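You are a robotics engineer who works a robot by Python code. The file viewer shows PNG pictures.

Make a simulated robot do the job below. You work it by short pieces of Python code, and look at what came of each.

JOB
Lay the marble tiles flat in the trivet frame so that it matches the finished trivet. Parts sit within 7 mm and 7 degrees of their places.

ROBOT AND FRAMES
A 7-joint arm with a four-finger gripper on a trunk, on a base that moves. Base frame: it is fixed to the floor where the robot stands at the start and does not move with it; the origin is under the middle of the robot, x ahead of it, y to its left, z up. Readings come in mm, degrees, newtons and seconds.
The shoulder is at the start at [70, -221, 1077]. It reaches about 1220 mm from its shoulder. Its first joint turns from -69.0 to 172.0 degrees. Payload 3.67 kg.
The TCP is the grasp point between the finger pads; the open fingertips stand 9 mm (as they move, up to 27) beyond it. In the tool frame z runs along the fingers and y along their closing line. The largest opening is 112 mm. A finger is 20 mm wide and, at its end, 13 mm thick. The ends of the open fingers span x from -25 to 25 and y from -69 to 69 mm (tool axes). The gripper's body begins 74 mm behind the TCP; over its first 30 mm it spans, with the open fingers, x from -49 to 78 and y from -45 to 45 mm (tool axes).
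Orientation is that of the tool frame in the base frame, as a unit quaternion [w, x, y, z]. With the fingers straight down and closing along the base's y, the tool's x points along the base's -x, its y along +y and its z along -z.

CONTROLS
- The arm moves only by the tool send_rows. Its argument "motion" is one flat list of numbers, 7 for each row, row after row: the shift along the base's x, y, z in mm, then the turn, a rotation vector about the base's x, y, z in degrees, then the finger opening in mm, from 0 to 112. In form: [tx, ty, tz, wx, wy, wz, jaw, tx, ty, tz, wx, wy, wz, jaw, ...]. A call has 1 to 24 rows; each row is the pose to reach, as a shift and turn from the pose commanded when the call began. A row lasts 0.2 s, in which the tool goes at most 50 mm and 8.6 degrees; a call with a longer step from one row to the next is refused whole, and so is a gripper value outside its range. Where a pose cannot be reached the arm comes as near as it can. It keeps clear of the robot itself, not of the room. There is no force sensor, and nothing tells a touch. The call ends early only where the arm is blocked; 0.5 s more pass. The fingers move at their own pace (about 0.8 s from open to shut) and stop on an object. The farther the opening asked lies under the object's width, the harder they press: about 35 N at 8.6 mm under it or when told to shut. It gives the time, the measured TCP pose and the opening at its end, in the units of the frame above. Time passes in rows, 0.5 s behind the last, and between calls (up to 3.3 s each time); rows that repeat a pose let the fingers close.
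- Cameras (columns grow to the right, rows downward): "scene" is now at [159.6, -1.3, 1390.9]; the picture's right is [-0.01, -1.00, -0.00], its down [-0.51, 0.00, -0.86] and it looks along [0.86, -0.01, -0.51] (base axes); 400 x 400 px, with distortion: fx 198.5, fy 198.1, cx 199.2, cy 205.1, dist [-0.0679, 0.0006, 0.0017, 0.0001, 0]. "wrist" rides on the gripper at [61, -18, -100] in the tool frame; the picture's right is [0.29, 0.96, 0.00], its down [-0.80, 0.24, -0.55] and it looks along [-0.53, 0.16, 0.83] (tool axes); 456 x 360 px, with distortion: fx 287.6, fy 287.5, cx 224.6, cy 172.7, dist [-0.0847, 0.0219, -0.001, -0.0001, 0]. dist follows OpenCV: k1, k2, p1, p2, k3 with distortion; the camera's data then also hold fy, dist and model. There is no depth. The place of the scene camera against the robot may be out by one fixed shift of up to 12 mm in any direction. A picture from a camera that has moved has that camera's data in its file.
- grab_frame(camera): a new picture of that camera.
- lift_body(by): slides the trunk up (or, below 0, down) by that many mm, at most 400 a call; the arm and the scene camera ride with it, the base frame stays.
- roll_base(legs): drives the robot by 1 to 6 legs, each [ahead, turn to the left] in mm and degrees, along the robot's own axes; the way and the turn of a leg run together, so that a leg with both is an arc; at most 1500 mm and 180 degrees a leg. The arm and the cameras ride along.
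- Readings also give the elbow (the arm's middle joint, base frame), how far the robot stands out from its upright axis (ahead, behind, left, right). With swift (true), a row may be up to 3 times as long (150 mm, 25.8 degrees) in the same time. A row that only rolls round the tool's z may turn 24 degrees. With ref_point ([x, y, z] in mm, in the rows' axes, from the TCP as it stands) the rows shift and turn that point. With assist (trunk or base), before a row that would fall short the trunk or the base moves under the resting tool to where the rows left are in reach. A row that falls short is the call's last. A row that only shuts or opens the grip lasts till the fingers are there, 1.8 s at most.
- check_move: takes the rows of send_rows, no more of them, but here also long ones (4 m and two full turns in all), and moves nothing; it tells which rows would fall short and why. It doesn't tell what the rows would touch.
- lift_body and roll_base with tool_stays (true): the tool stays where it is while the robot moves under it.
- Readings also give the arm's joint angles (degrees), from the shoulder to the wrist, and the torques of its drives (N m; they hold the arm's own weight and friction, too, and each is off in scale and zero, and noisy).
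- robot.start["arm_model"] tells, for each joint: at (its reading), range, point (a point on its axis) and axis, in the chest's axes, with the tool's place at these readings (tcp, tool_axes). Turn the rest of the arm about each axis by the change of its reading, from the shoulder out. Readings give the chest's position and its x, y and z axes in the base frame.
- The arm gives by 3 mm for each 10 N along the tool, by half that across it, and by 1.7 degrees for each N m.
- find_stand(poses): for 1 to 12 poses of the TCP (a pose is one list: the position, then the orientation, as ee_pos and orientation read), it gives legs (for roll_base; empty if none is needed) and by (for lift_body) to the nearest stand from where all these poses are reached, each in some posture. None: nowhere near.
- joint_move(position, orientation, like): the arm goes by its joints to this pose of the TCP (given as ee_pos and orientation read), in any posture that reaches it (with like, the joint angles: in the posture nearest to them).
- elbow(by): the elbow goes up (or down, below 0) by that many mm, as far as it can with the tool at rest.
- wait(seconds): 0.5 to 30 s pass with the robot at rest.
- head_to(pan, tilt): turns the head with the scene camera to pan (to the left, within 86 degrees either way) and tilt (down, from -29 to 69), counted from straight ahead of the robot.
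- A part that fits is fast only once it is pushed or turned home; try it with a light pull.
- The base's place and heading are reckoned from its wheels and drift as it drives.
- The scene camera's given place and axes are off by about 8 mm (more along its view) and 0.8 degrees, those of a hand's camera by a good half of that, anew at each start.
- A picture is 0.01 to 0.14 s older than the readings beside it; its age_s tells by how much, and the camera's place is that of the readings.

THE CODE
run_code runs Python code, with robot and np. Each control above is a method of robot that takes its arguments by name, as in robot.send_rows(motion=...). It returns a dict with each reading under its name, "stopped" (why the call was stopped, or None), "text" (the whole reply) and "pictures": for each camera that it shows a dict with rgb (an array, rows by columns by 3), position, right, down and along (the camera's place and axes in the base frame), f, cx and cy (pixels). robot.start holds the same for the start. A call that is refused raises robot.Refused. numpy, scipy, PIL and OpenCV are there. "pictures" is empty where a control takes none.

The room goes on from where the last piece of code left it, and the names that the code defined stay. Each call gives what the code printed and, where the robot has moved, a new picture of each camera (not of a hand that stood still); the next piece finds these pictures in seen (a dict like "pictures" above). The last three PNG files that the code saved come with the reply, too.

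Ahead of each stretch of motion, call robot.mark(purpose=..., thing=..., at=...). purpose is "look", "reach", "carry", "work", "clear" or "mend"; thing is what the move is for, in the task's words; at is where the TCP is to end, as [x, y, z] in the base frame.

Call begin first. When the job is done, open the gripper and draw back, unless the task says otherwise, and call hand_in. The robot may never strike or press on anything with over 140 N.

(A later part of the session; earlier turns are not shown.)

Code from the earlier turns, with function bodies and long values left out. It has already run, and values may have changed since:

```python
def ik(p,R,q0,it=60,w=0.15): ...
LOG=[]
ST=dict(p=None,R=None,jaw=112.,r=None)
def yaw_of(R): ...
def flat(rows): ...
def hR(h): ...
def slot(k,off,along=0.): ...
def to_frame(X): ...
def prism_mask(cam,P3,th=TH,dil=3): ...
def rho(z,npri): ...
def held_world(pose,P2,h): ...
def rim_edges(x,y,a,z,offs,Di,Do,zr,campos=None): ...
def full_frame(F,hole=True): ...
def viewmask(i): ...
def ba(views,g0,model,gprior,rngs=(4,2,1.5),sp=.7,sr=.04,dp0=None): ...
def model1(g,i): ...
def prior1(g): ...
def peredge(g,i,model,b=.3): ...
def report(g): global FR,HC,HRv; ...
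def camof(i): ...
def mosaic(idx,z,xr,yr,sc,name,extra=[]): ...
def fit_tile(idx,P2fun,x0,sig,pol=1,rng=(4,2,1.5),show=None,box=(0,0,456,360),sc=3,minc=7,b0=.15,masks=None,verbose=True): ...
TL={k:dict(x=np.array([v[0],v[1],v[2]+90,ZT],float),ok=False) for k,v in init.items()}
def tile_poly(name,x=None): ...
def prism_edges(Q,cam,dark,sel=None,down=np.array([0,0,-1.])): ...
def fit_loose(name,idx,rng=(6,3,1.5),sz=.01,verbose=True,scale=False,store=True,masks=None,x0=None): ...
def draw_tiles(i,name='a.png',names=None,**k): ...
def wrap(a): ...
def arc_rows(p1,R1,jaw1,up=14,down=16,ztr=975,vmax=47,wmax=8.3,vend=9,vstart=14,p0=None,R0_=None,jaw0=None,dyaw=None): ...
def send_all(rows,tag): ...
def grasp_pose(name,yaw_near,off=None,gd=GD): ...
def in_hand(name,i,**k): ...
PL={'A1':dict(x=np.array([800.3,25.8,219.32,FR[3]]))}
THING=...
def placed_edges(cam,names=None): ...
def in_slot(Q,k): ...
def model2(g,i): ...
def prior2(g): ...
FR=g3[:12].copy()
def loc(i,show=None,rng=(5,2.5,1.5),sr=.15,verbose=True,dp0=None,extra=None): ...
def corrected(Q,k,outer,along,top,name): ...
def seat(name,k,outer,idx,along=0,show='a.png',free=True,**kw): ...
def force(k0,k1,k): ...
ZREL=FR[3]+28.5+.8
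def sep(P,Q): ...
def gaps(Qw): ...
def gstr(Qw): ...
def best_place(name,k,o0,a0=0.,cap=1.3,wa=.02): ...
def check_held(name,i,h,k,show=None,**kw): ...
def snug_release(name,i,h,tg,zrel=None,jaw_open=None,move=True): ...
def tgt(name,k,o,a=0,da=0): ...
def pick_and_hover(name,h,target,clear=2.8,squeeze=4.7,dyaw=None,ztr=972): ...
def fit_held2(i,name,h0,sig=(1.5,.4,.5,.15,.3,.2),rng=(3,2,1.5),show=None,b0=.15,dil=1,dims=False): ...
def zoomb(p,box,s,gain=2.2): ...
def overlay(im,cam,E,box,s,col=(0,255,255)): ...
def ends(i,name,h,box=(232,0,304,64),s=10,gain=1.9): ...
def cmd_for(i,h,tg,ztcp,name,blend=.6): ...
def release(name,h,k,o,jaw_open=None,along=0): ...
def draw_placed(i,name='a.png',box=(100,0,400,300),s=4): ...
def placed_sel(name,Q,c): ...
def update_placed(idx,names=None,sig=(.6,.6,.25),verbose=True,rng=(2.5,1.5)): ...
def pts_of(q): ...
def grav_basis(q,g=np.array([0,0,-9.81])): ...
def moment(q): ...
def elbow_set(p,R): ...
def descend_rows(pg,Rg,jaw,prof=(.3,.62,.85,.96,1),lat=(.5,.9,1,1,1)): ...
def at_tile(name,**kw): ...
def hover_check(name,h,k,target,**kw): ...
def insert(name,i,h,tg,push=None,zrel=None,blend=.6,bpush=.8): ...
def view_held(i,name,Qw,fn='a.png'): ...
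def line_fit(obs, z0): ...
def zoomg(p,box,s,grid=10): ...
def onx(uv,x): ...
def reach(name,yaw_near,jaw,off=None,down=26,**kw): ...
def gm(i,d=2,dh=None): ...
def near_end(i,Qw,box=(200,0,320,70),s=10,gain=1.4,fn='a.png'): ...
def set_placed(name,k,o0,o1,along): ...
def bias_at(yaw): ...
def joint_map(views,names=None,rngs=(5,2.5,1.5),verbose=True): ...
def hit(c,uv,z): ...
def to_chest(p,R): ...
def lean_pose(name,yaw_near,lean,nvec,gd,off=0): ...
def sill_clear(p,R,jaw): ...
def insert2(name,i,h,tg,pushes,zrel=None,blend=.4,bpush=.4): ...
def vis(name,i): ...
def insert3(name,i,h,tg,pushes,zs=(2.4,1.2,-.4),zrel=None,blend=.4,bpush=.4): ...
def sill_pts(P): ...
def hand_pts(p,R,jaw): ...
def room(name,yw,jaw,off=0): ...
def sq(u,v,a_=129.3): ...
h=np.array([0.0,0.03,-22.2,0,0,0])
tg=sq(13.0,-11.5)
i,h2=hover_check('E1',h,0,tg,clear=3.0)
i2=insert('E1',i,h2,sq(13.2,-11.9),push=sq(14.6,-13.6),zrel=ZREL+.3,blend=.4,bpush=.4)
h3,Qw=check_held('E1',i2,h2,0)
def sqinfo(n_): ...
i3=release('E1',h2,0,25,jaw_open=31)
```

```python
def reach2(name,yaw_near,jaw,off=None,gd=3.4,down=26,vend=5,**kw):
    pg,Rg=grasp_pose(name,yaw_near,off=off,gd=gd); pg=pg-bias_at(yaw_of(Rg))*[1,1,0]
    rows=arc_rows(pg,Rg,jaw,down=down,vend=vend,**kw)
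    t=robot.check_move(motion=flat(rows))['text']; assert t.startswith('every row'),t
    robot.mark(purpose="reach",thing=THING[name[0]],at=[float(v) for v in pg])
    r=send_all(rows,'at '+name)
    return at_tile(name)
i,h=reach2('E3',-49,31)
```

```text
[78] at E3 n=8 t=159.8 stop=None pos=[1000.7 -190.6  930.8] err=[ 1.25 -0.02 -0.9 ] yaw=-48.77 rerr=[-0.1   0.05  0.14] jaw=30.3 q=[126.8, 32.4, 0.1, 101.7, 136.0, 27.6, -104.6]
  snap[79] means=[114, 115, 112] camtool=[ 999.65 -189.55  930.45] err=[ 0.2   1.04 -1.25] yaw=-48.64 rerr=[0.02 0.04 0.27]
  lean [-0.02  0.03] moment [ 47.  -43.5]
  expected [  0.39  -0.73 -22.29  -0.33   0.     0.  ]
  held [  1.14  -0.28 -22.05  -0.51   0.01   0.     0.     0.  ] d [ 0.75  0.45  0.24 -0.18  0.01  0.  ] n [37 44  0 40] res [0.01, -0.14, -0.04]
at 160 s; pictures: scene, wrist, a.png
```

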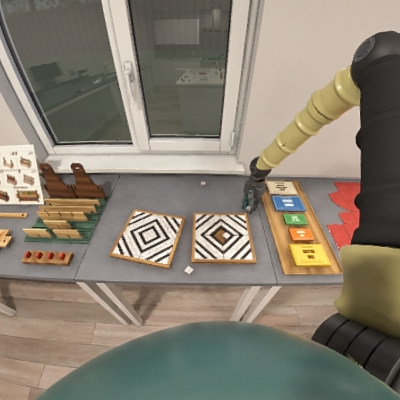

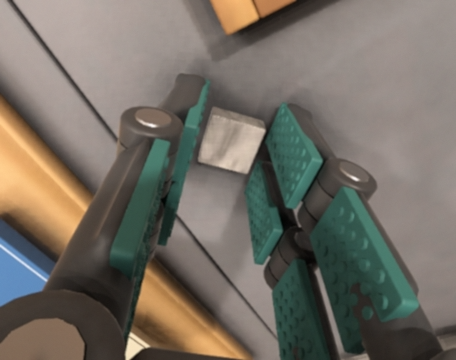

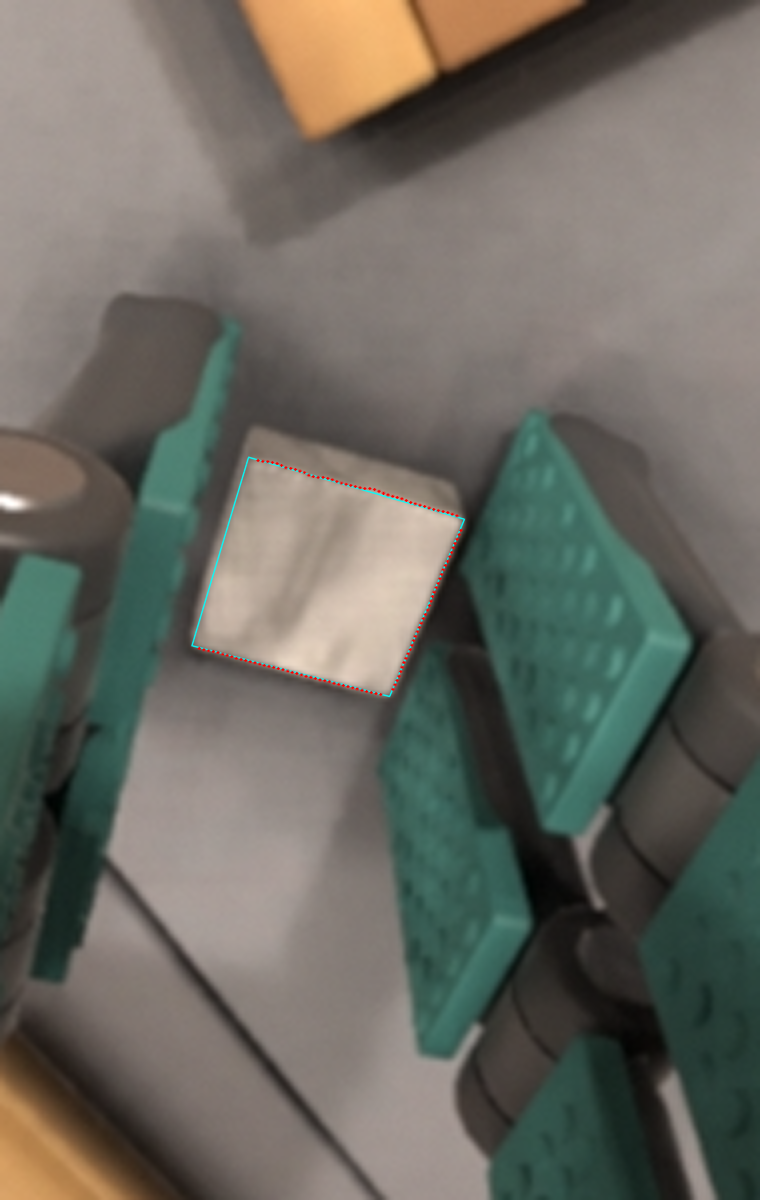

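```python
h=np.array([0.9,0.1,-22.1,0,0,0])
tg=sq(13.3,12.5)
i,h2=hover_check('E3',h,0,tg,clear=3.0)
```

```text
[79] over slot E3 n=10 t=162.3 stop=None pos=[867.6 -33.3 951.3] err=[2.29 0.26 1.33] yaw=-50.46 rerr=[-0.11  0.31  0.24] jaw=24.3 q=[130.9, 11.5, -0.1, 121.7, 139.3, 11.7, -85.1]
  snap[80] means=[123, 117, 114] camtool=[864.78 -30.35 950.07] err=[-0.53  3.22  0.1 ] yaw=-50.40 rerr=[-0.18  0.27  0.3 ]
  lean [-0.02  0.03] moment [ 45.47 -28.32]
  loc[80] dp=[-0.53 -2.24  0.92 -0.13  0.06 -0.15  0.33] n=673 med=0.040 sd=[0.11 0.15 0.06 0.05] true-cmd=[-1.06  0.98  1.02] rot-cmd=[-0.31  0.33  0.15]
  held [  0.07   0.32 -22.09   0.02   0.02   0.02   0.     0.  ] d [-0.83  0.22  0.01  0.02  0.02  0.02] n [18 39  0 33] res [0.01, -0.02, -0.06]
  A3 k0 outer 80.26 80.25 along 0.21 moved [-0.11 -0.02  0.  ] n [[45, 0, 46, 11]]
  A2 k3 outer 80.64 80.39 along 0.41 moved [ 0.12 -0.04 -0.06] n [[93, 11, 87]]
  A4 k1 outer 80.32 80.12 along 0.26 moved [0.09 0.08 0.02] n [[85, 0, 86]]
  C3 k1 outer 54.26 54.24 along 1.03 moved [0.07 0.02 0.  ] n [[66, 26, 34]]
  C2 k3 outer 54.34 54.37 along 0.19 moved [ 0.22 -0.01  0.08] n [[79, 15, 72]]
  D2 k3 outer 38.89 37.69 along 0.90 moved [0.32 0.37 0.12] n [[2, 18]]
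  C1 k0 outer 54.32 54.35 along 0.60 moved [0.14 0.2  0.4 ] n [[36, 0, 20, 15]]
  C4 k2 outer 54.45 53.88 along 0.20 moved [0.1  0.01 0.01] n [[7, 0, 47, 26]]
  D1 k2 outer 38.62 38.25 along 0.04 moved [ 0.12 -0.14  0.08] n [[0, 16]]
  D3 k1 outer 39.20 39.48 along 0.56 moved [ 0.44  0.17 -0.38] n [[3, 16]]
  E1 k0 outer 25.37 1.77 along -2.50 moved [-0.24  0.   -0.04] n [[0, 8, 8]]
[[25.4, 23.76, 12.45], [1.8, 23.69, 12.43], [1.87, 0.09, 12.63], [25.47, 0.16, 12.65]] {'D3': 3.59, 'D4': 2.29, 'E1': 2.57}
at 162 s; pictures: scene, wrist, a.png
```

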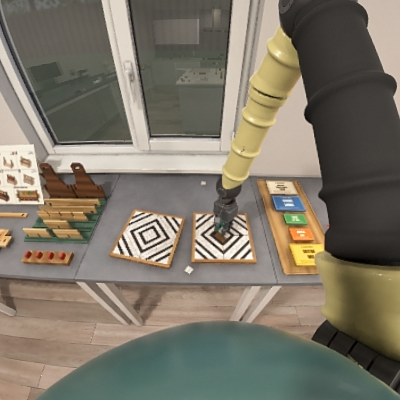

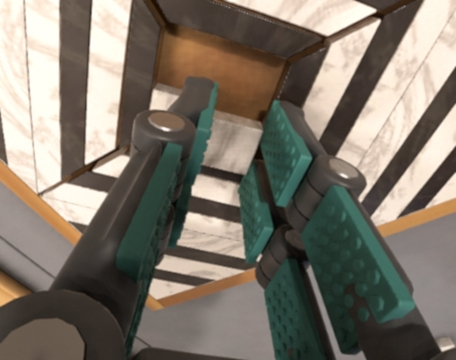

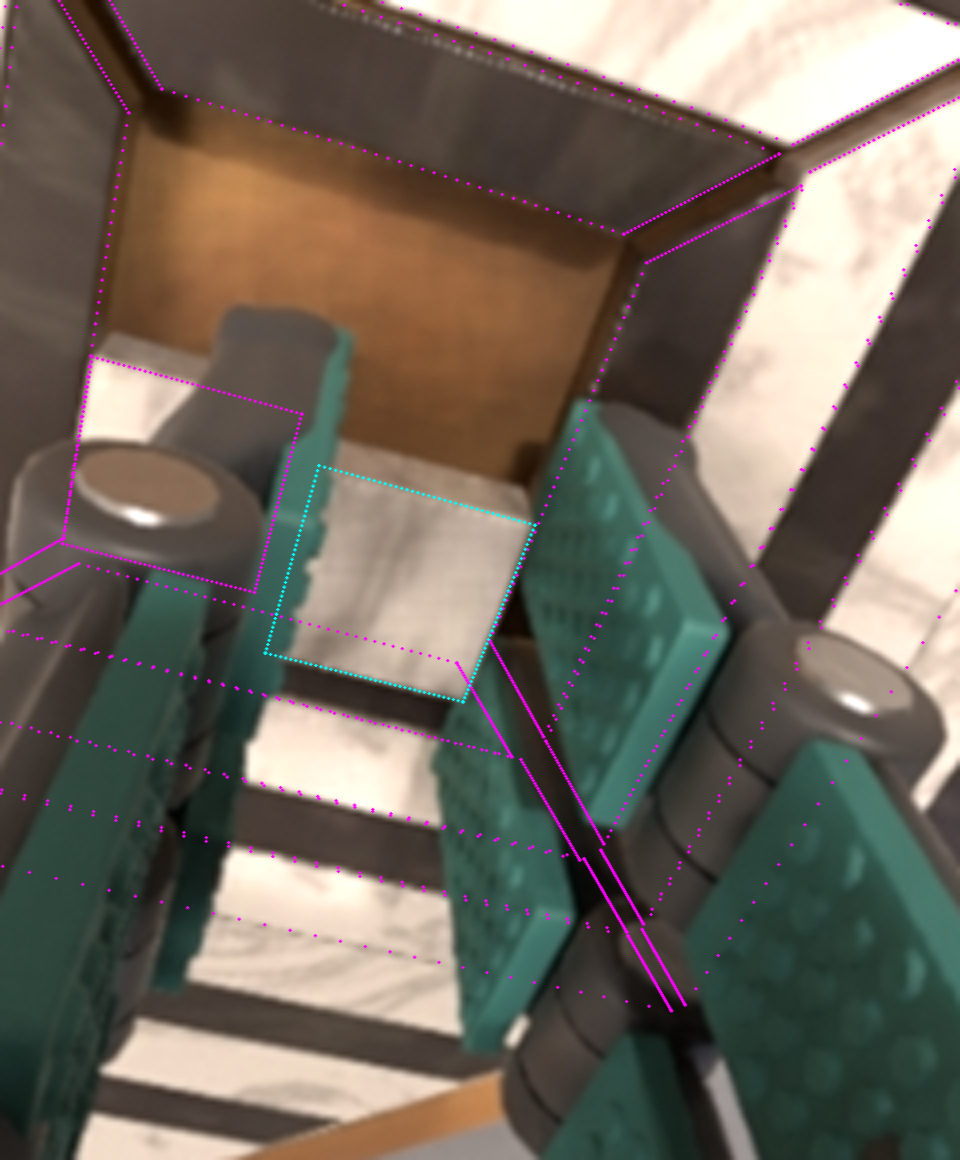

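```python
i2=insert('E3',i,h2,sq(14.0,13.1),zrel=ZREL+.35,blend=.4,bpush=.4)
h3,Qw=check_held('E3',i2,h2,0); view_held(i2,'E3',Qw)
```

```text
insert [[0.83, 0.45, -1.41], [0.83, 0.45, -3.41], [0.83, 0.45, -4.84]]
[80] in E3 n=3 t=163.2 stop=None pos=[866.8 -31.6 945.6] err=[0.66 1.51 0.48] yaw=-50.41 rerr=[-0.26  0.25  0.4 ] jaw=24.3 q=[130.3, 11.3, -0.1, 121.4, 139.0, 11.3, -84.8]
  snap[81] means=[116, 112, 116] camtool=[865.35 -31.63 946.59] err=[-0.79  1.49  1.47] yaw=-50.41 rerr=[-0.17  0.34  0.41]
  loc[81] dp=[-0.14 -0.8  -0.46 -0.08 -0.07 -0.09  0.34] n=639 med=0.036 sd=[0.19 0.16 0.1  0.06] true-cmd=[-0.93  0.69  1.01] rot-cmd=[-0.25  0.27  0.32]
  held [  0.08   0.32 -22.08   0.03   0.02   0.04   0.     0.  ] d [0.   0.   0.01 0.02 0.   0.02] n [18 39  0 33] res [-0.05, 0.02, -0.03]
[[25.86, 24.65, 7.61], [2.26, 24.55, 7.59], [2.36, 0.95, 7.76], [25.96, 1.05, 7.78]] {'D3': 2.71, 'D4': 1.8, 'E1': 3.45} tcp z 946.13
at 163 s; pictures: scene, wrist, a.png
```

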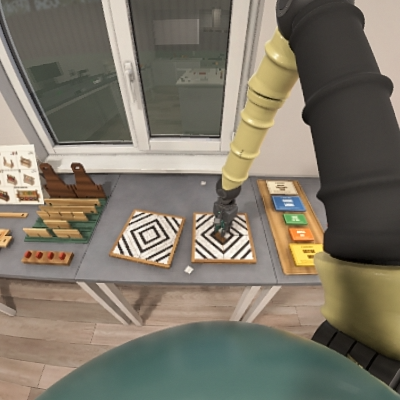

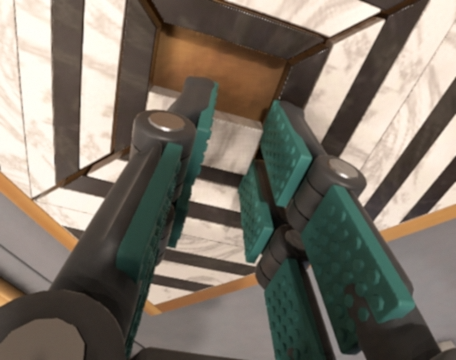

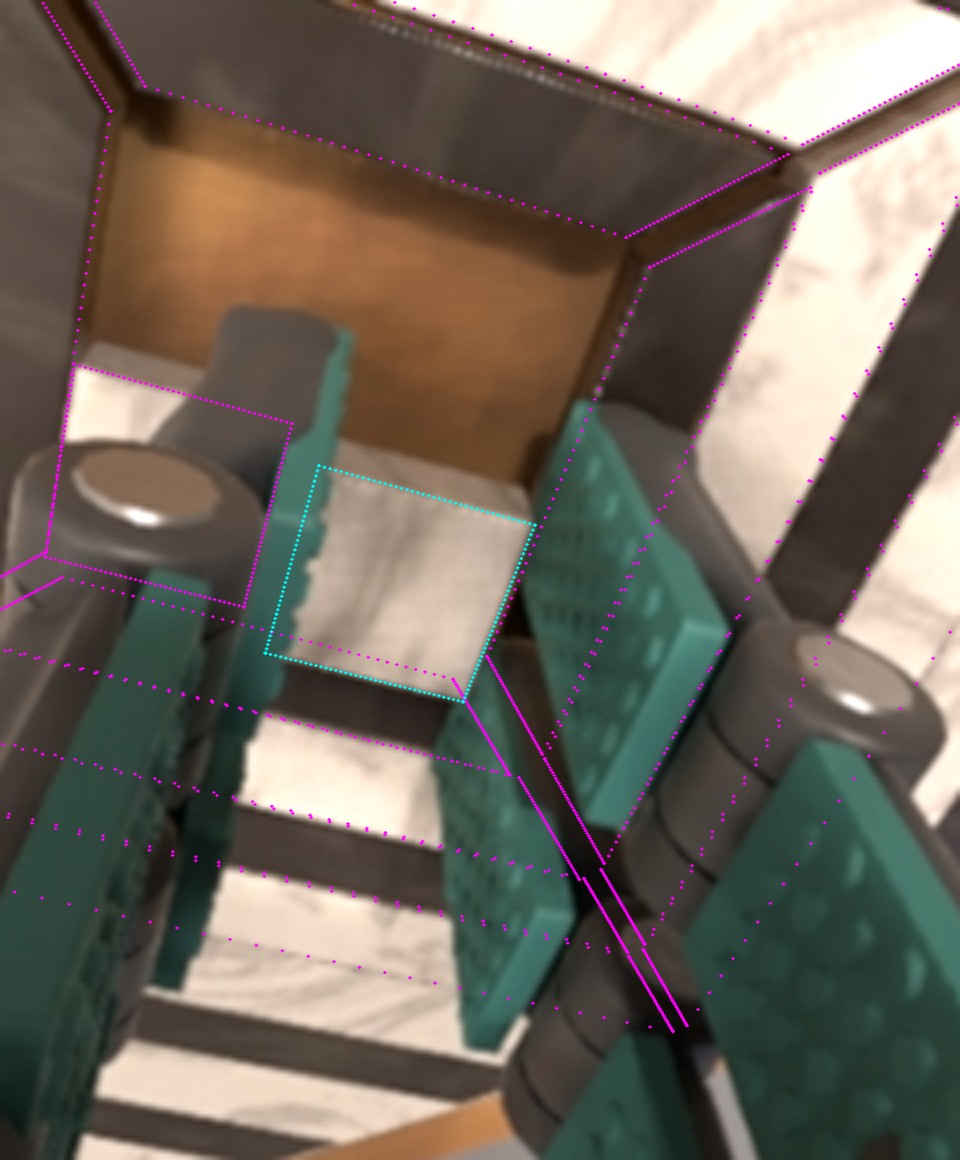

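```python
i3=release('E3',h2,0,25,jaw_open=31); update_placed([i3],['E3','E1'],sig=(1.5,1.5,.6),rng=(4,2,1.5)); sqinfo('E3'); sqinfo('E1'); draw_placed(i3)
for k_ in (34,54,75): 
    if vis('E2',k_)>=2: fit_loose('E2',[k_],store=False,rng=(4,2,1.5))
for off_ in (4,5,6,15): print(off_,np.round(room('E2',-12,31,off_),1))
```

```text
[81] open E3 n=1 t=164.0 stop=None pos=[867.  -31.8 945.4] err=[0.86 1.31 0.28] yaw=-50.93 rerr=[-0.26  0.25 -0.12] jaw=30.9 q=[130.3, 11.3, -0.1, 121.4, 139.2, 11.3, -84.5]
  snap[82] means=[117, 116, 117] camtool=[866.52 -31.74 945.71] err=[0.38 1.37 0.59] yaw=-50.91 rerr=[-0.2   0.24 -0.1 ]
  loc[82] dp=[-0.92 -0.92 -0.07 -0.05  0.04 -0.1   0.34] n=653 med=0.038 sd=[0.19 0.15 0.1  0.06] true-cmd=[-0.54  0.45  0.52] rot-cmd=[-0.25  0.28 -0.2 ]
  E3 k0 outer 26.99 3.39 along 25.04 moved [ 0.98 -0.51 -0.48] n [[21, 25, 3, 21]]
  E1 k0 outer 25.69 2.09 along -2.39 moved [ 0.26 -0.14 -0.25] n [[0, 3, 5]]
  E3 centre [15.14 13.24] angle -0.26
  E1 centre [ 13.94 -14.19] angle 0.21
  E2 [1202.77   13.47   77.52  908.1     0.      0.  ] n [56] med 0.06 sd [0.13 0.12 0.84 0.01]
  E2 [1202.92   15.27   77.23  908.1     0.      0.  ] n [27] med 0.03 sd [0.27 0.19 1.78 0.01]
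  E2 [1200.79   15.3    76.66  908.1    -0.     -0.  ] n [56] med 0.13 sd [0.09 0.07 0.56 0.01]
4 [-12.5 192.    5.1]
5 [-12.5 191.    6.1]
6 [-12.5 190.    7.1]
15 [-12.5 181.1  16. ]
at 164 s; pictures: scene, wrist, a.png
```

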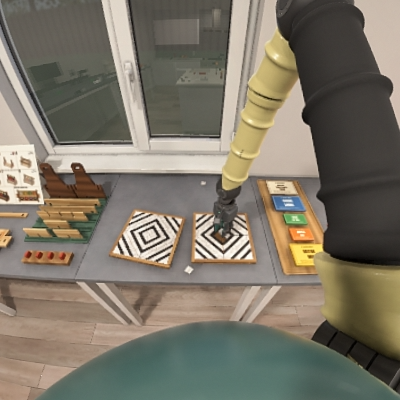

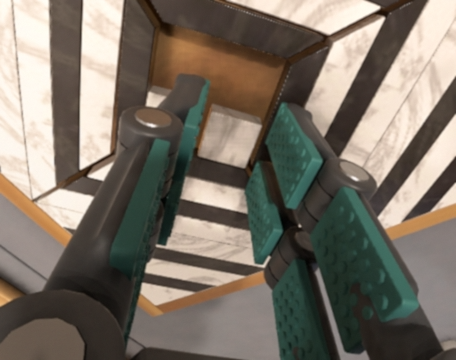

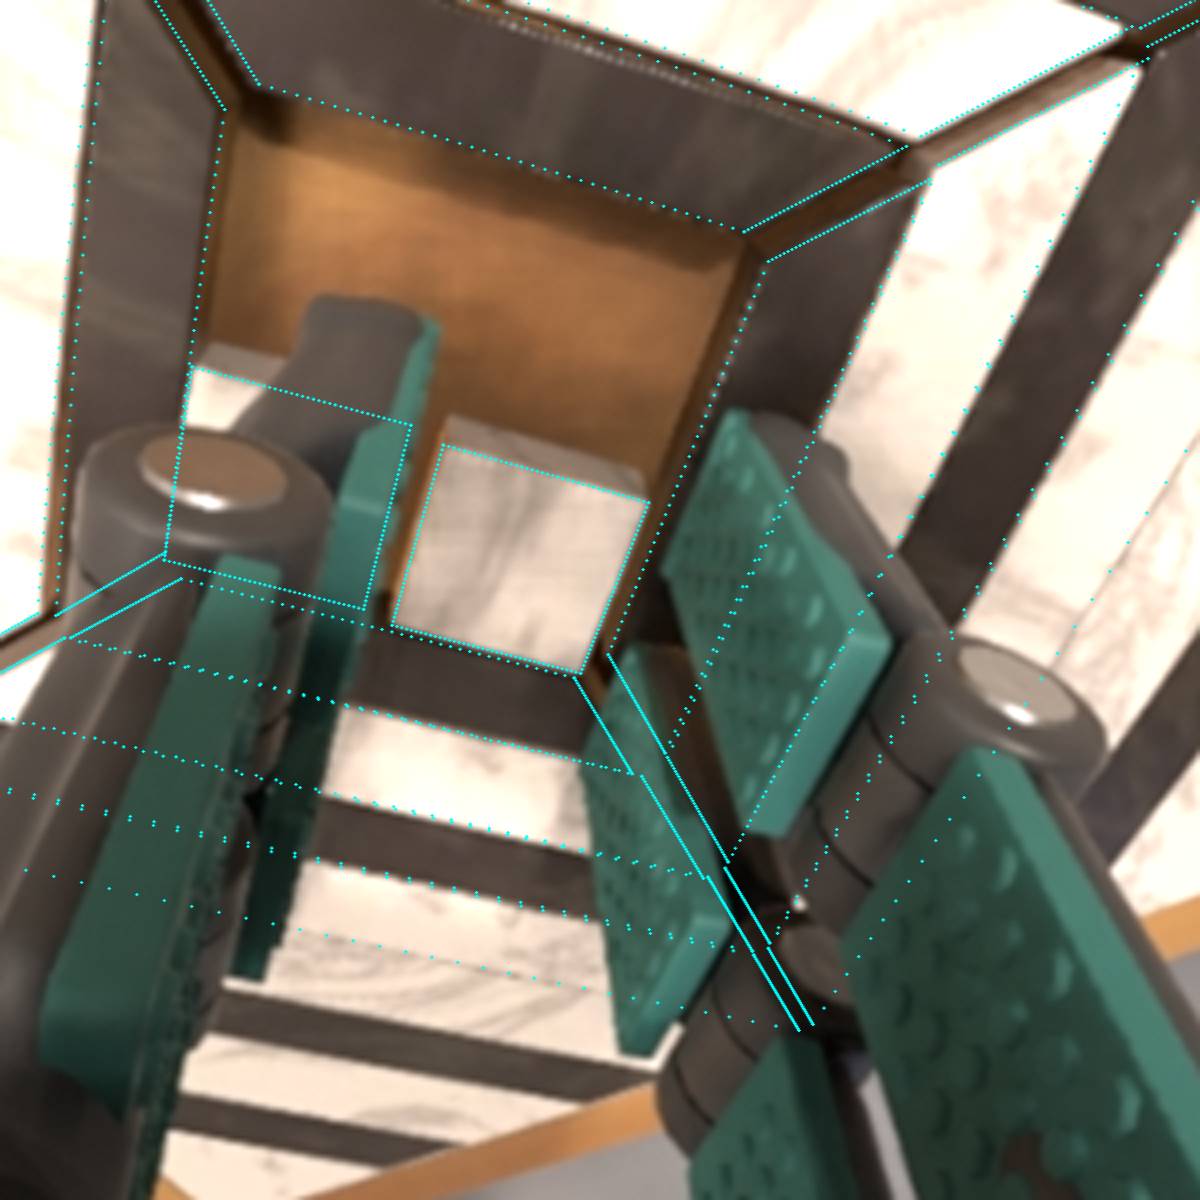

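```python
TL['E2']['x'][:3]=[1202.2,13.6,77.3]
i,h=reach2('E2',-12,31,off=14,down=30,vend=4)
```

```text
[82] at E2 n=11 t=167.1 stop=None pos=[1189.4   15.8  932.2] err=[0.36 0.02 0.5 ] yaw=-12.40 rerr=[0.14 0.22 0.3 ] jaw=30.5 q=[106.8, 22.3, 26.9, 67.4, 136.5, 50.3, -136.3]
  snap[83] means=[110, 109, 113] camtool=[1188.04   18.2   932.55] err=[-1.01  2.42  0.85] yaw=-12.56 rerr=[0.17 0.24 0.13]
  lean [-0.02  0.03] moment [ 60.28 -33.08]
  expected [-14.94   1.45 -24.38  -0.14   0.     0.  ]
  held [-14.79  -0.19 -23.54  -0.66   0.02  -0.     0.     0.  ] d [ 0.15 -1.65  0.83 -0.53  0.02 -0.  ] n [32 41  8 37] res [-0.08, -0.55, -0.56, -0.25]
at 167 s; pictures: scene, wrist, a.png
```

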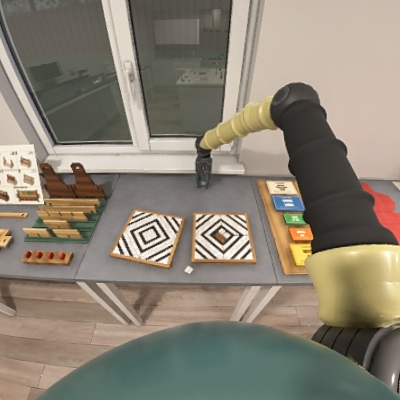

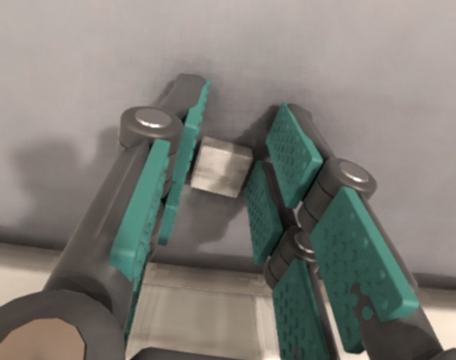

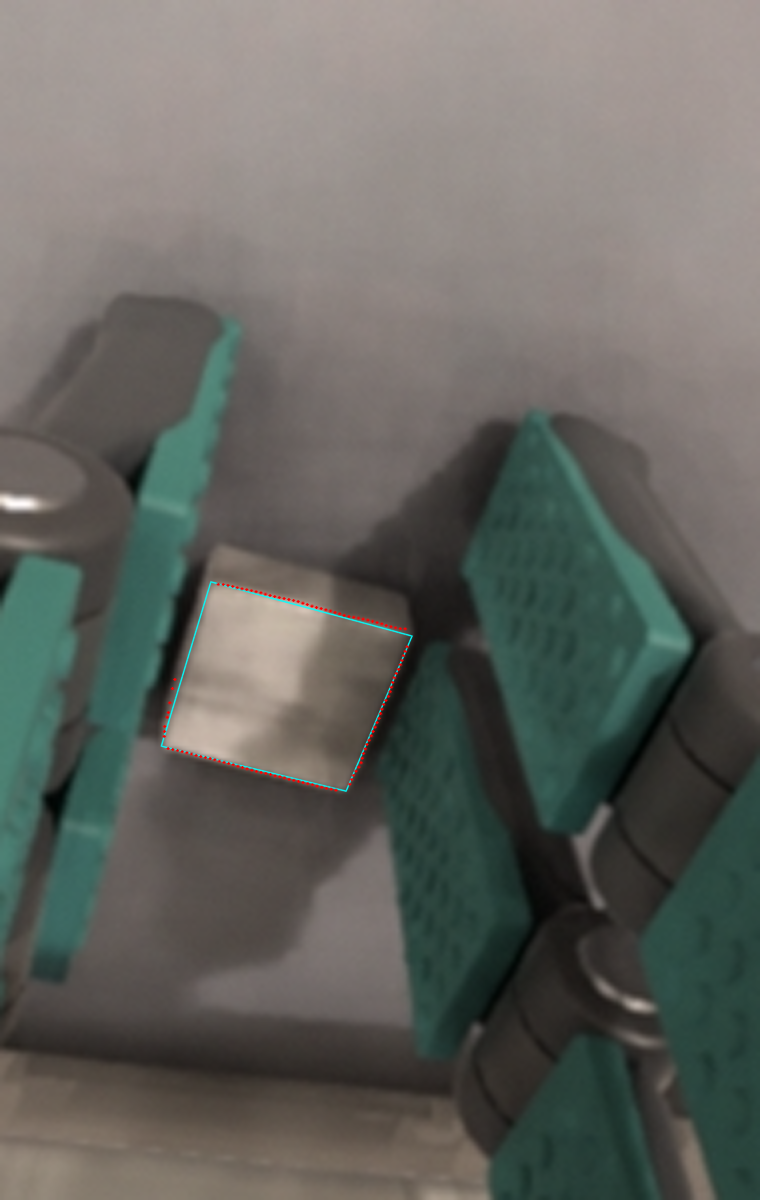

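```python
h=np.array([-14.9,0.2,-23.2,0,0,0])
tg=sq(-12.3,-12.4)
i,h2=hover_check('E2',h,0,tg,clear=3.0)
```

```text
[83] over slot E2 n=13 t=170.7 stop=None pos=[818.6 -16.  952.1] err=[-1.3   1.23  1.03] yaw=-50.82 rerr=[ 0.15  0.05 -0.12] jaw=24.0 q=[131.8, 6.6, -0.7, 127.5, 137.5, 5.6, -79.2]
  snap[84] means=[110, 121, 118] camtool=[817.97 -14.28 952.16] err=[-1.93  2.95  1.09] yaw=-50.83 rerr=[ 0.14  0.06 -0.13]
  lean [-0.01  0.02] moment [ 43.99 -25.26]
  loc[84] dp=[ 0.11 -1.97  0.06 -0.1   0.   -0.12  0.32] n=1046 med=0.044 sd=[0.06 0.05 0.04 0.02] true-cmd=[-1.82  0.98  1.15] rot-cmd=[ 0.04  0.07 -0.25]
  held [-14.39   0.41 -23.25   0.     0.04  -0.     0.     0.  ] d [ 0.51  0.21 -0.05  0.    0.04 -0.  ] n [31 32  0  8] res [0.01, -0.07, -0.17]
  A1 k2 outer 80.38 80.23 along -0.25 moved [ 0.07 -0.23  0.18] n [[121, 5, 147, 20]]
  A3 k0 outer 80.43 80.36 along 0.21 moved [ 0.09 -0.1   0.02] n [[26, 0, 41]]
  A2 k3 outer 80.59 80.23 along 0.26 moved [-0.02  0.19  0.04] n [[112, 0, 85, 8]]
  A4 k1 outer 80.32 80.10 along 0.28 moved [-0.02  0.01  0.  ] n [[59, 20, 40]]
  C3 k1 outer 54.29 54.34 along 1.03 moved [ 0.05  0.05 -0.04] n [[20, 20, 5]]
  C2 k3 outer 54.44 54.52 along 0.11 moved [-0.15 -0.02 -0.03] n [[23, 0, 0, 19]]
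  C1 k0 outer 54.44 54.49 along 0.60 moved [ 0.08 -0.1  -0.01] n [[32, 0, 29]]
  C4 k2 outer 54.44 54.28 along 0.29 moved [-0.22  0.08 -0.22] n [[111, 15, 31, 20]]
  D1 k2 outer 38.82 38.49 along 0.04 moved [-0.14  0.17 -0.02] n [[0, 9]]
  D3 k1 outer 39.09 39.26 along 0.73 moved [-0.23  0.02  0.09] n [[1, 3]]
  D4 k0 outer 39.69 39.91 along 0.33 moved [ 0.09 -0.11  0.02] n [[0, 2, 17]]
  E1 k0 outer 25.76 2.17 along -2.31 moved [ 0.13 -0.04  0.23] n [[12, 0, 0, 13]]
  E3 k0 outer 27.09 3.49 along 24.89 moved [-0.08 -0.14 -0.2 ] n [[0, 0, 11, 7]]
[[-1.98, -1.7, 12.56], [-25.58, -1.6, 12.58], [-25.69, -25.2, 12.59], [-2.09, -25.3, 12.57]] {'D2': 1.14, 'D1': 0.96, 'E1': 4.15, 'E3': 5.27}
at 171 s; pictures: scene, wrist, a.png
```

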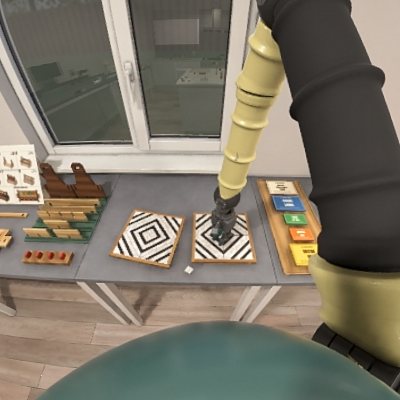

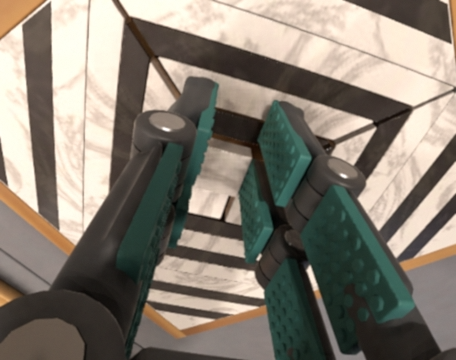

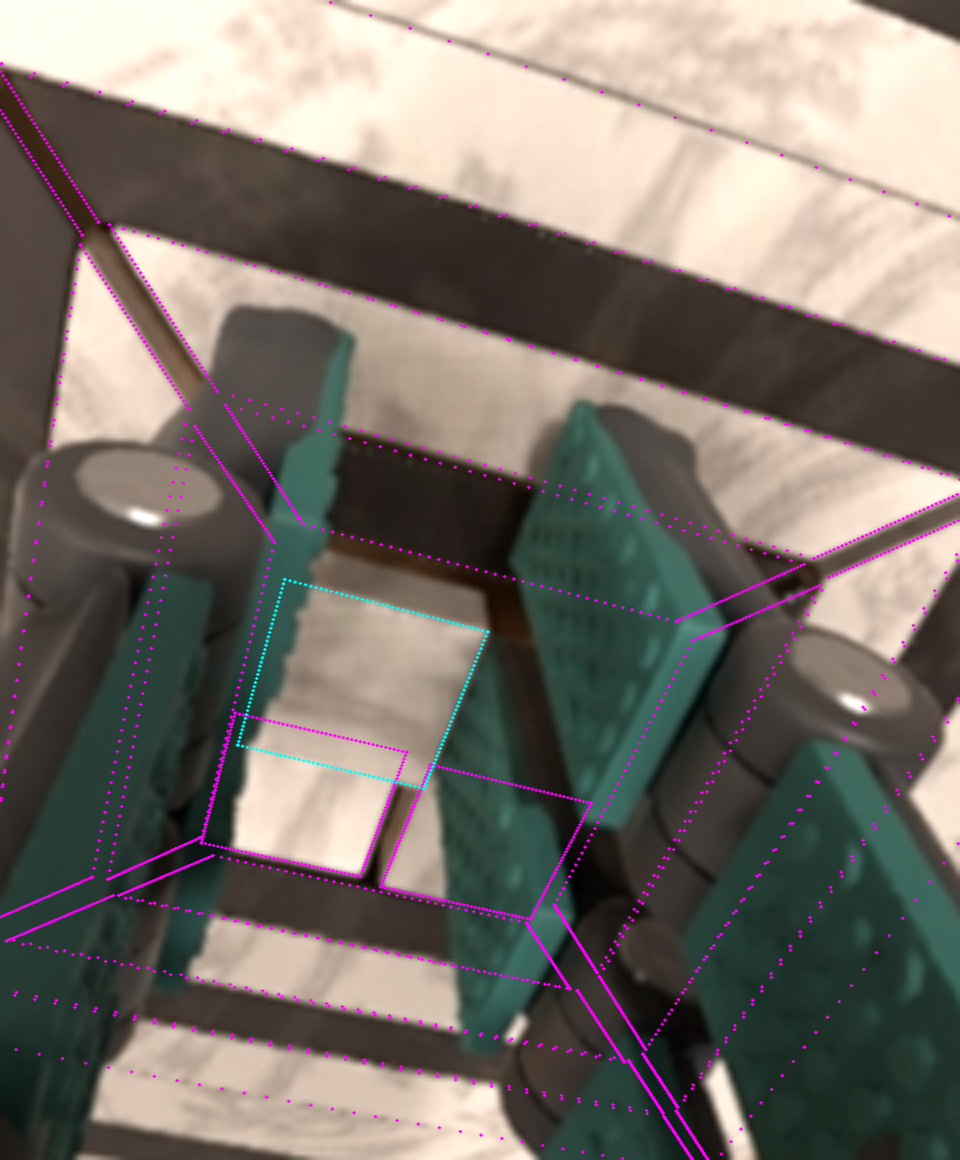

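```python
i2=insert('E2',i,h2,sq(-12.4,-12.4),push=sq(-12.9,-13.7),zrel=ZREL+.35,blend=.3,bpush=.3)
h3,Qw=check_held('E2',i2,h2,0); view_held(i2,'E2',Qw)
```

```text
insert [[1.28, -0.38, -1.46], [1.28, -0.38, -3.46], [1.28, -0.38, -6.06], [-0.05, -0.82, -6.06]]
[84] in E2 n=4 t=172.0 stop=None pos=[819.3 -17.1 946.7] err=[-0.55  0.95  1.7 ] yaw=-50.31 rerr=[0.05 0.1  0.22] jaw=24.0 q=[131.1, 6.4, -0.8, 127.2, 137.0, 5.0, -79.1]
  snap[85] means=[120, 120, 119] camtool=[819.03 -15.8  946.07] err=[-0.82  2.25  1.07] yaw=-50.33 rerr=[0.15 0.15 0.2 ]
  loc[85] dp=[-0.63 -0.94  0.53 -0.11 -0.08 -0.1   0.32] n=1030 med=0.042 sd=[0.06 0.05 0.04 0.03] true-cmd=[-1.45  1.31  1.6 ] rot-cmd=[0.04 0.07 0.1 ]
  held [-14.35   0.45 -23.21   0.     0.07  -0.01   0.     0.  ] d [ 0.04  0.04  0.04  0.    0.03 -0.01] n [32 32  0 10] res [-0.03, -0.02, -0.13]
[[-1.54, -1.57, 7.01], [-25.14, -1.68, 7.0], [-25.02, -25.28, 7.01], [-1.42, -25.17, 7.01]] {'D2': 1.26, 'D1': 1.61, 'E1': 3.7, 'E3': 4.85} tcp z 946.6
at 172 s; pictures: scene, wrist, a.png
```

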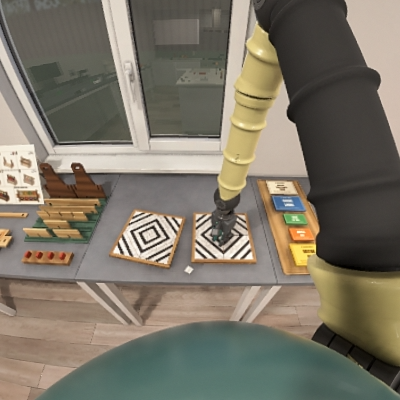

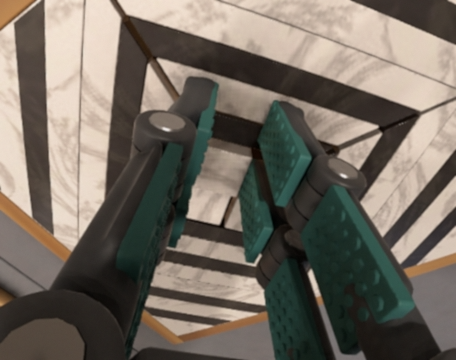

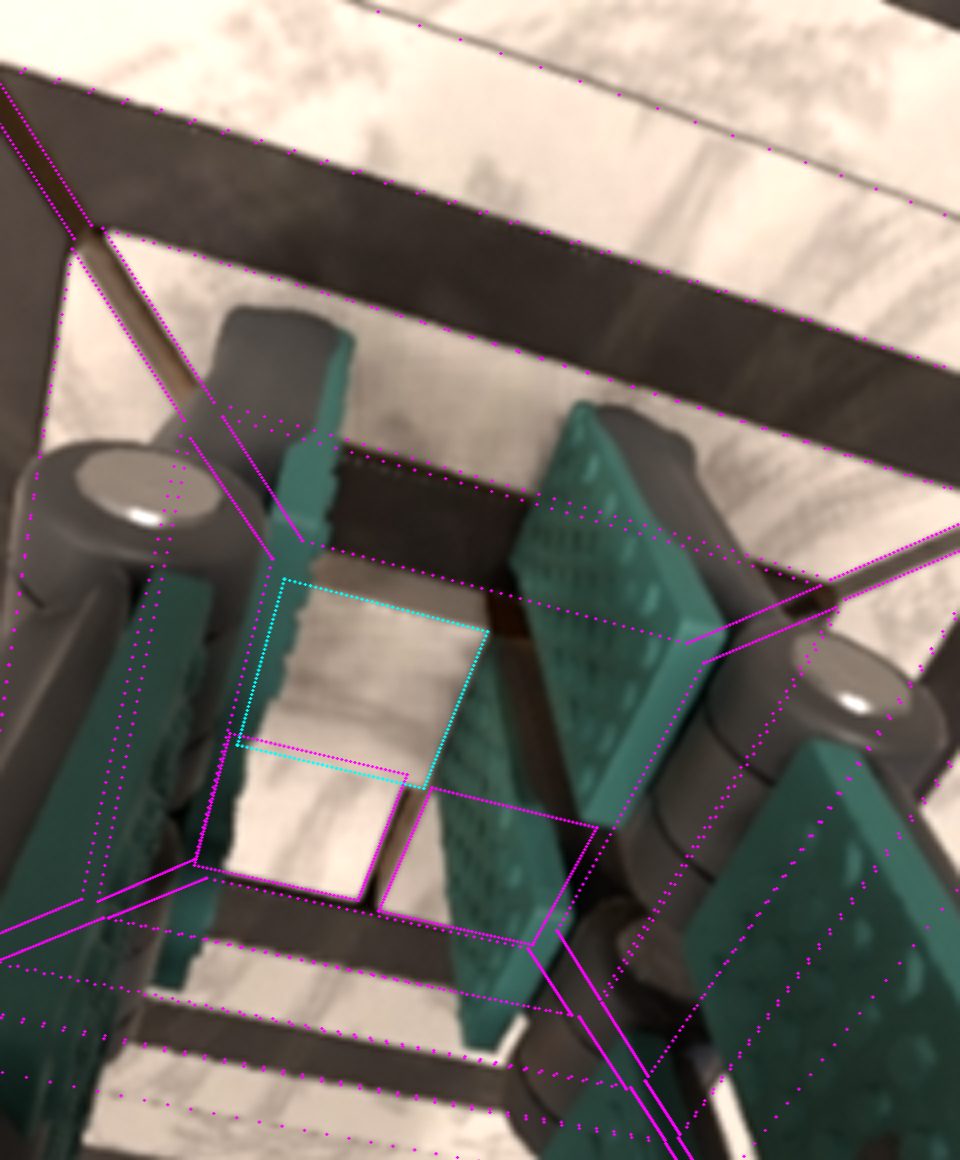

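```python
i3=release('E2',h2,0,25,jaw_open=31); update_placed([i3],['E2','E3','E1'],sig=(1.5,1.5,.6),rng=(4,2,1.5)); [sqinfo(n_) for n_ in ('E2','E3','E1')]; draw_placed(i3)
V=[k_ for k_ in range(len(LOG)) if vis('E4',k_)>=3]; print(V); print(TL['E4'])
```

```text
[85] open E2 n=1 t=172.5 stop=None pos=[821.4 -16.7 945.9] err=[1.55 1.35 0.9 ] yaw=-50.31 rerr=[0.1  0.21 0.22] jaw=31.1 q=[131.0, 6.5, -0.9, 127.1, 136.9, 5.1, -79.2]
  snap[86] means=[110, 118, 109] camtool=[819.08 -16.38 945.55] err=[-0.77  1.68  0.54] yaw=-50.28 rerr=[0.2  0.25 0.24]
  loc[86] dp=[-0.13 -0.98  0.18 -0.12 -0.14 -0.13  0.31] n=1000 med=0.048 sd=[0.06 0.05 0.04 0.03] true-cmd=[-0.91  0.7   0.73] rot-cmd=[0.08 0.11 0.11]
  E2 k0 outer -0.44 -24.04 along -0.88 moved [ 1.31 -0.49  0.69] n [[19, 23, 0, 21]]
  E3 k0 outer 27.32 3.73 along 24.79 moved [-0.05 -0.1  -0.95] n [[0, 2, 15, 11]]
  E1 k0 outer 25.66 2.06 along -2.43 moved [-0.11 -0.05  0.35] n [[15, 21, 10, 19]]
  E2 centre [-12.04 -12.68] angle 0.97
  E3 centre [15.24 13.  ] angle -1.4
  E1 centre [ 14.03 -14.23] angle 0.79
[0, 1, 3, 6, 7, 8]
{'x': array([704.57, 119.29, 141.25, 908.1 ]), 'ok': np.True_, 'sd': array([0.05, 0.05, 0.32])}
at 173 s; pictures: scene, wrist, a.png
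```

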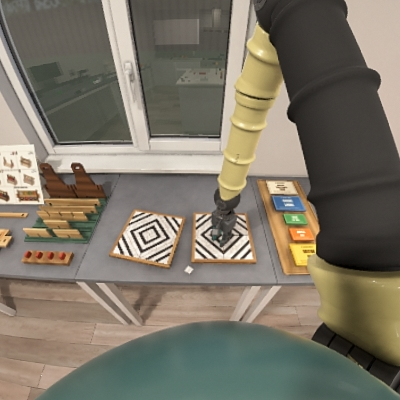

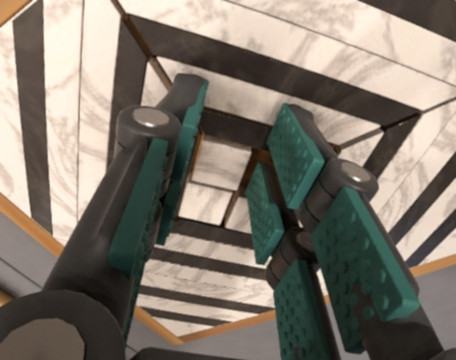

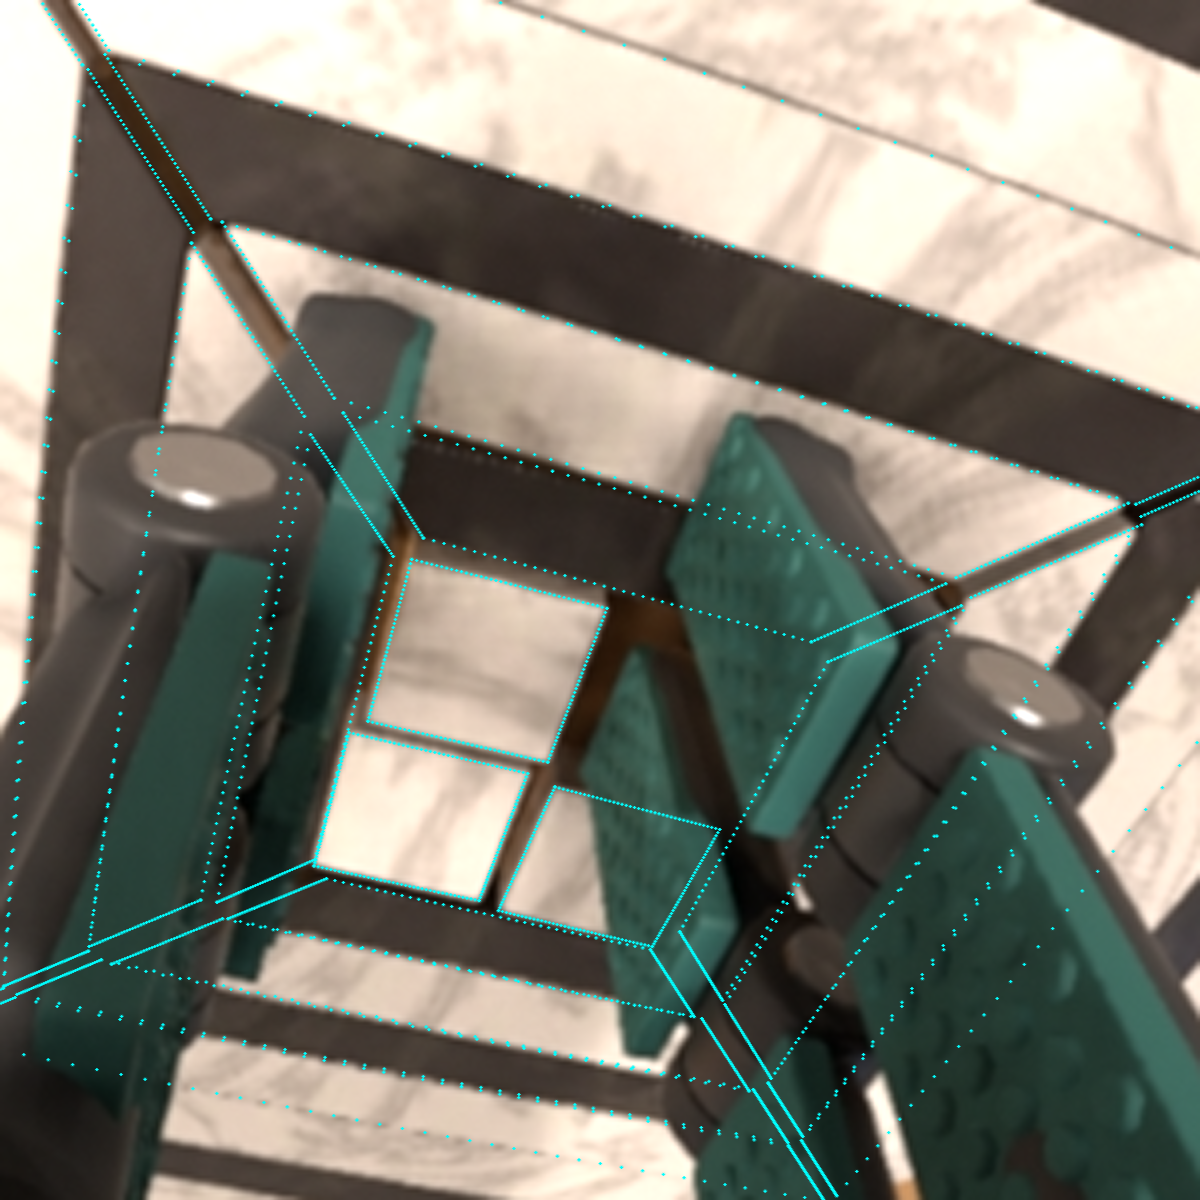

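```python
pg,Rg=grasp_pose('E4',-39,off=0,gd=3.4); pg=pg-bias_at(yaw_of(Rg))*[1,1,0]
rows=arc_rows(pg,Rg,31,down=26,vend=5)
q=np.array(ST['r']['joint angles']); print(q,ST['r']['elbow'])
for p,R,j in rows:
    q,e,el=ik(*to_chest(p,R),q,w=0.0); print(p.round(0),round(yaw_of(R)),q.round(0),round(e,1))
print(robot.check_move(motion=flat(rows))['text'])
```

```text
[131.    6.5  -0.9 127.1 136.9   5.1 -79.2] [759.3, -58.4, 1643.0]
[818. -16. 964.] -50 [133.   7.  -0. 128. 137.   7. -79.] 0.0
[793.  14. 975.] -48 [135.   3.   2. 131. 138.   5. -78.] 0.0
[766.  47. 978.] -45 [136.  -2.   5. 133. 139.   3. -76.] 0.0
[738.  80. 976.] -42 [136.  -7.   8. 135. 140.   1. -75.] 0.0
[712. 110. 968.] -39 [136. -12.  11. 136. 142.  -2. -73.] 0.0
[705. 118. 950.] -39 [134. -15.  10. 135. 142.  -4. -73.] 0.0
[705. 118. 938.] -39 [132. -16.  10. 135. 143.  -6. -72.] 0.0
[705. 118. 932.] -39 [131. -17.   9. 134. 143.  -6. -72.] 0.0
every row is in reach
at 173 s; pictures: scene, wrist
```

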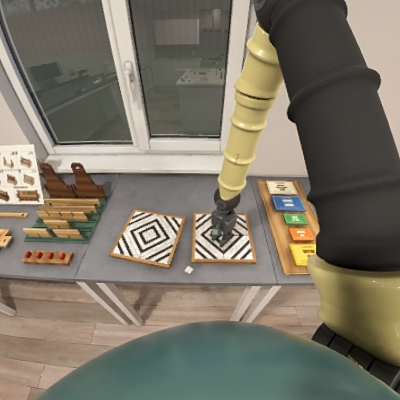

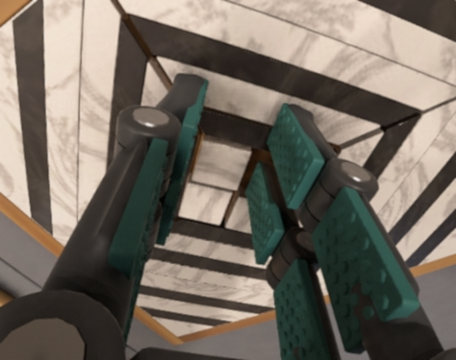

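```python
i,h=reach2('E4',-39,31)
```

```text
[86] at E4 n=8 t=174.5 stop=None pos=[704.8 119.5 933.1] err=[-0.27  1.11  1.4 ] yaw=-38.54 rerr=[0.   0.   0.22] jaw=31.1 q=[131.7, -16.8, 9.3, 134.5, 140.7, -6.3, -70.5]
  snap[87] means=[115, 121, 119] camtool=[704.81 120.17 932.65] err=[-0.26  1.78  0.95] yaw=-38.56 rerr=[0.13 0.   0.19]
  lean [-0.02  0.01] moment [40.38 -8.96]
  expected [ -0.82  -0.47 -25.35  -0.07   0.     0.  ]
  held [ -0.75  -0.48 -24.76  -0.53   0.01  -0.     0.     0.  ] d [ 0.07 -0.02  0.59 -0.46  0.01 -0.  ] n [36 43 10 39] res [-0.02, -0.27, -0.68, -0.03]
at 175 s; pictures: scene, wrist, a.png
```

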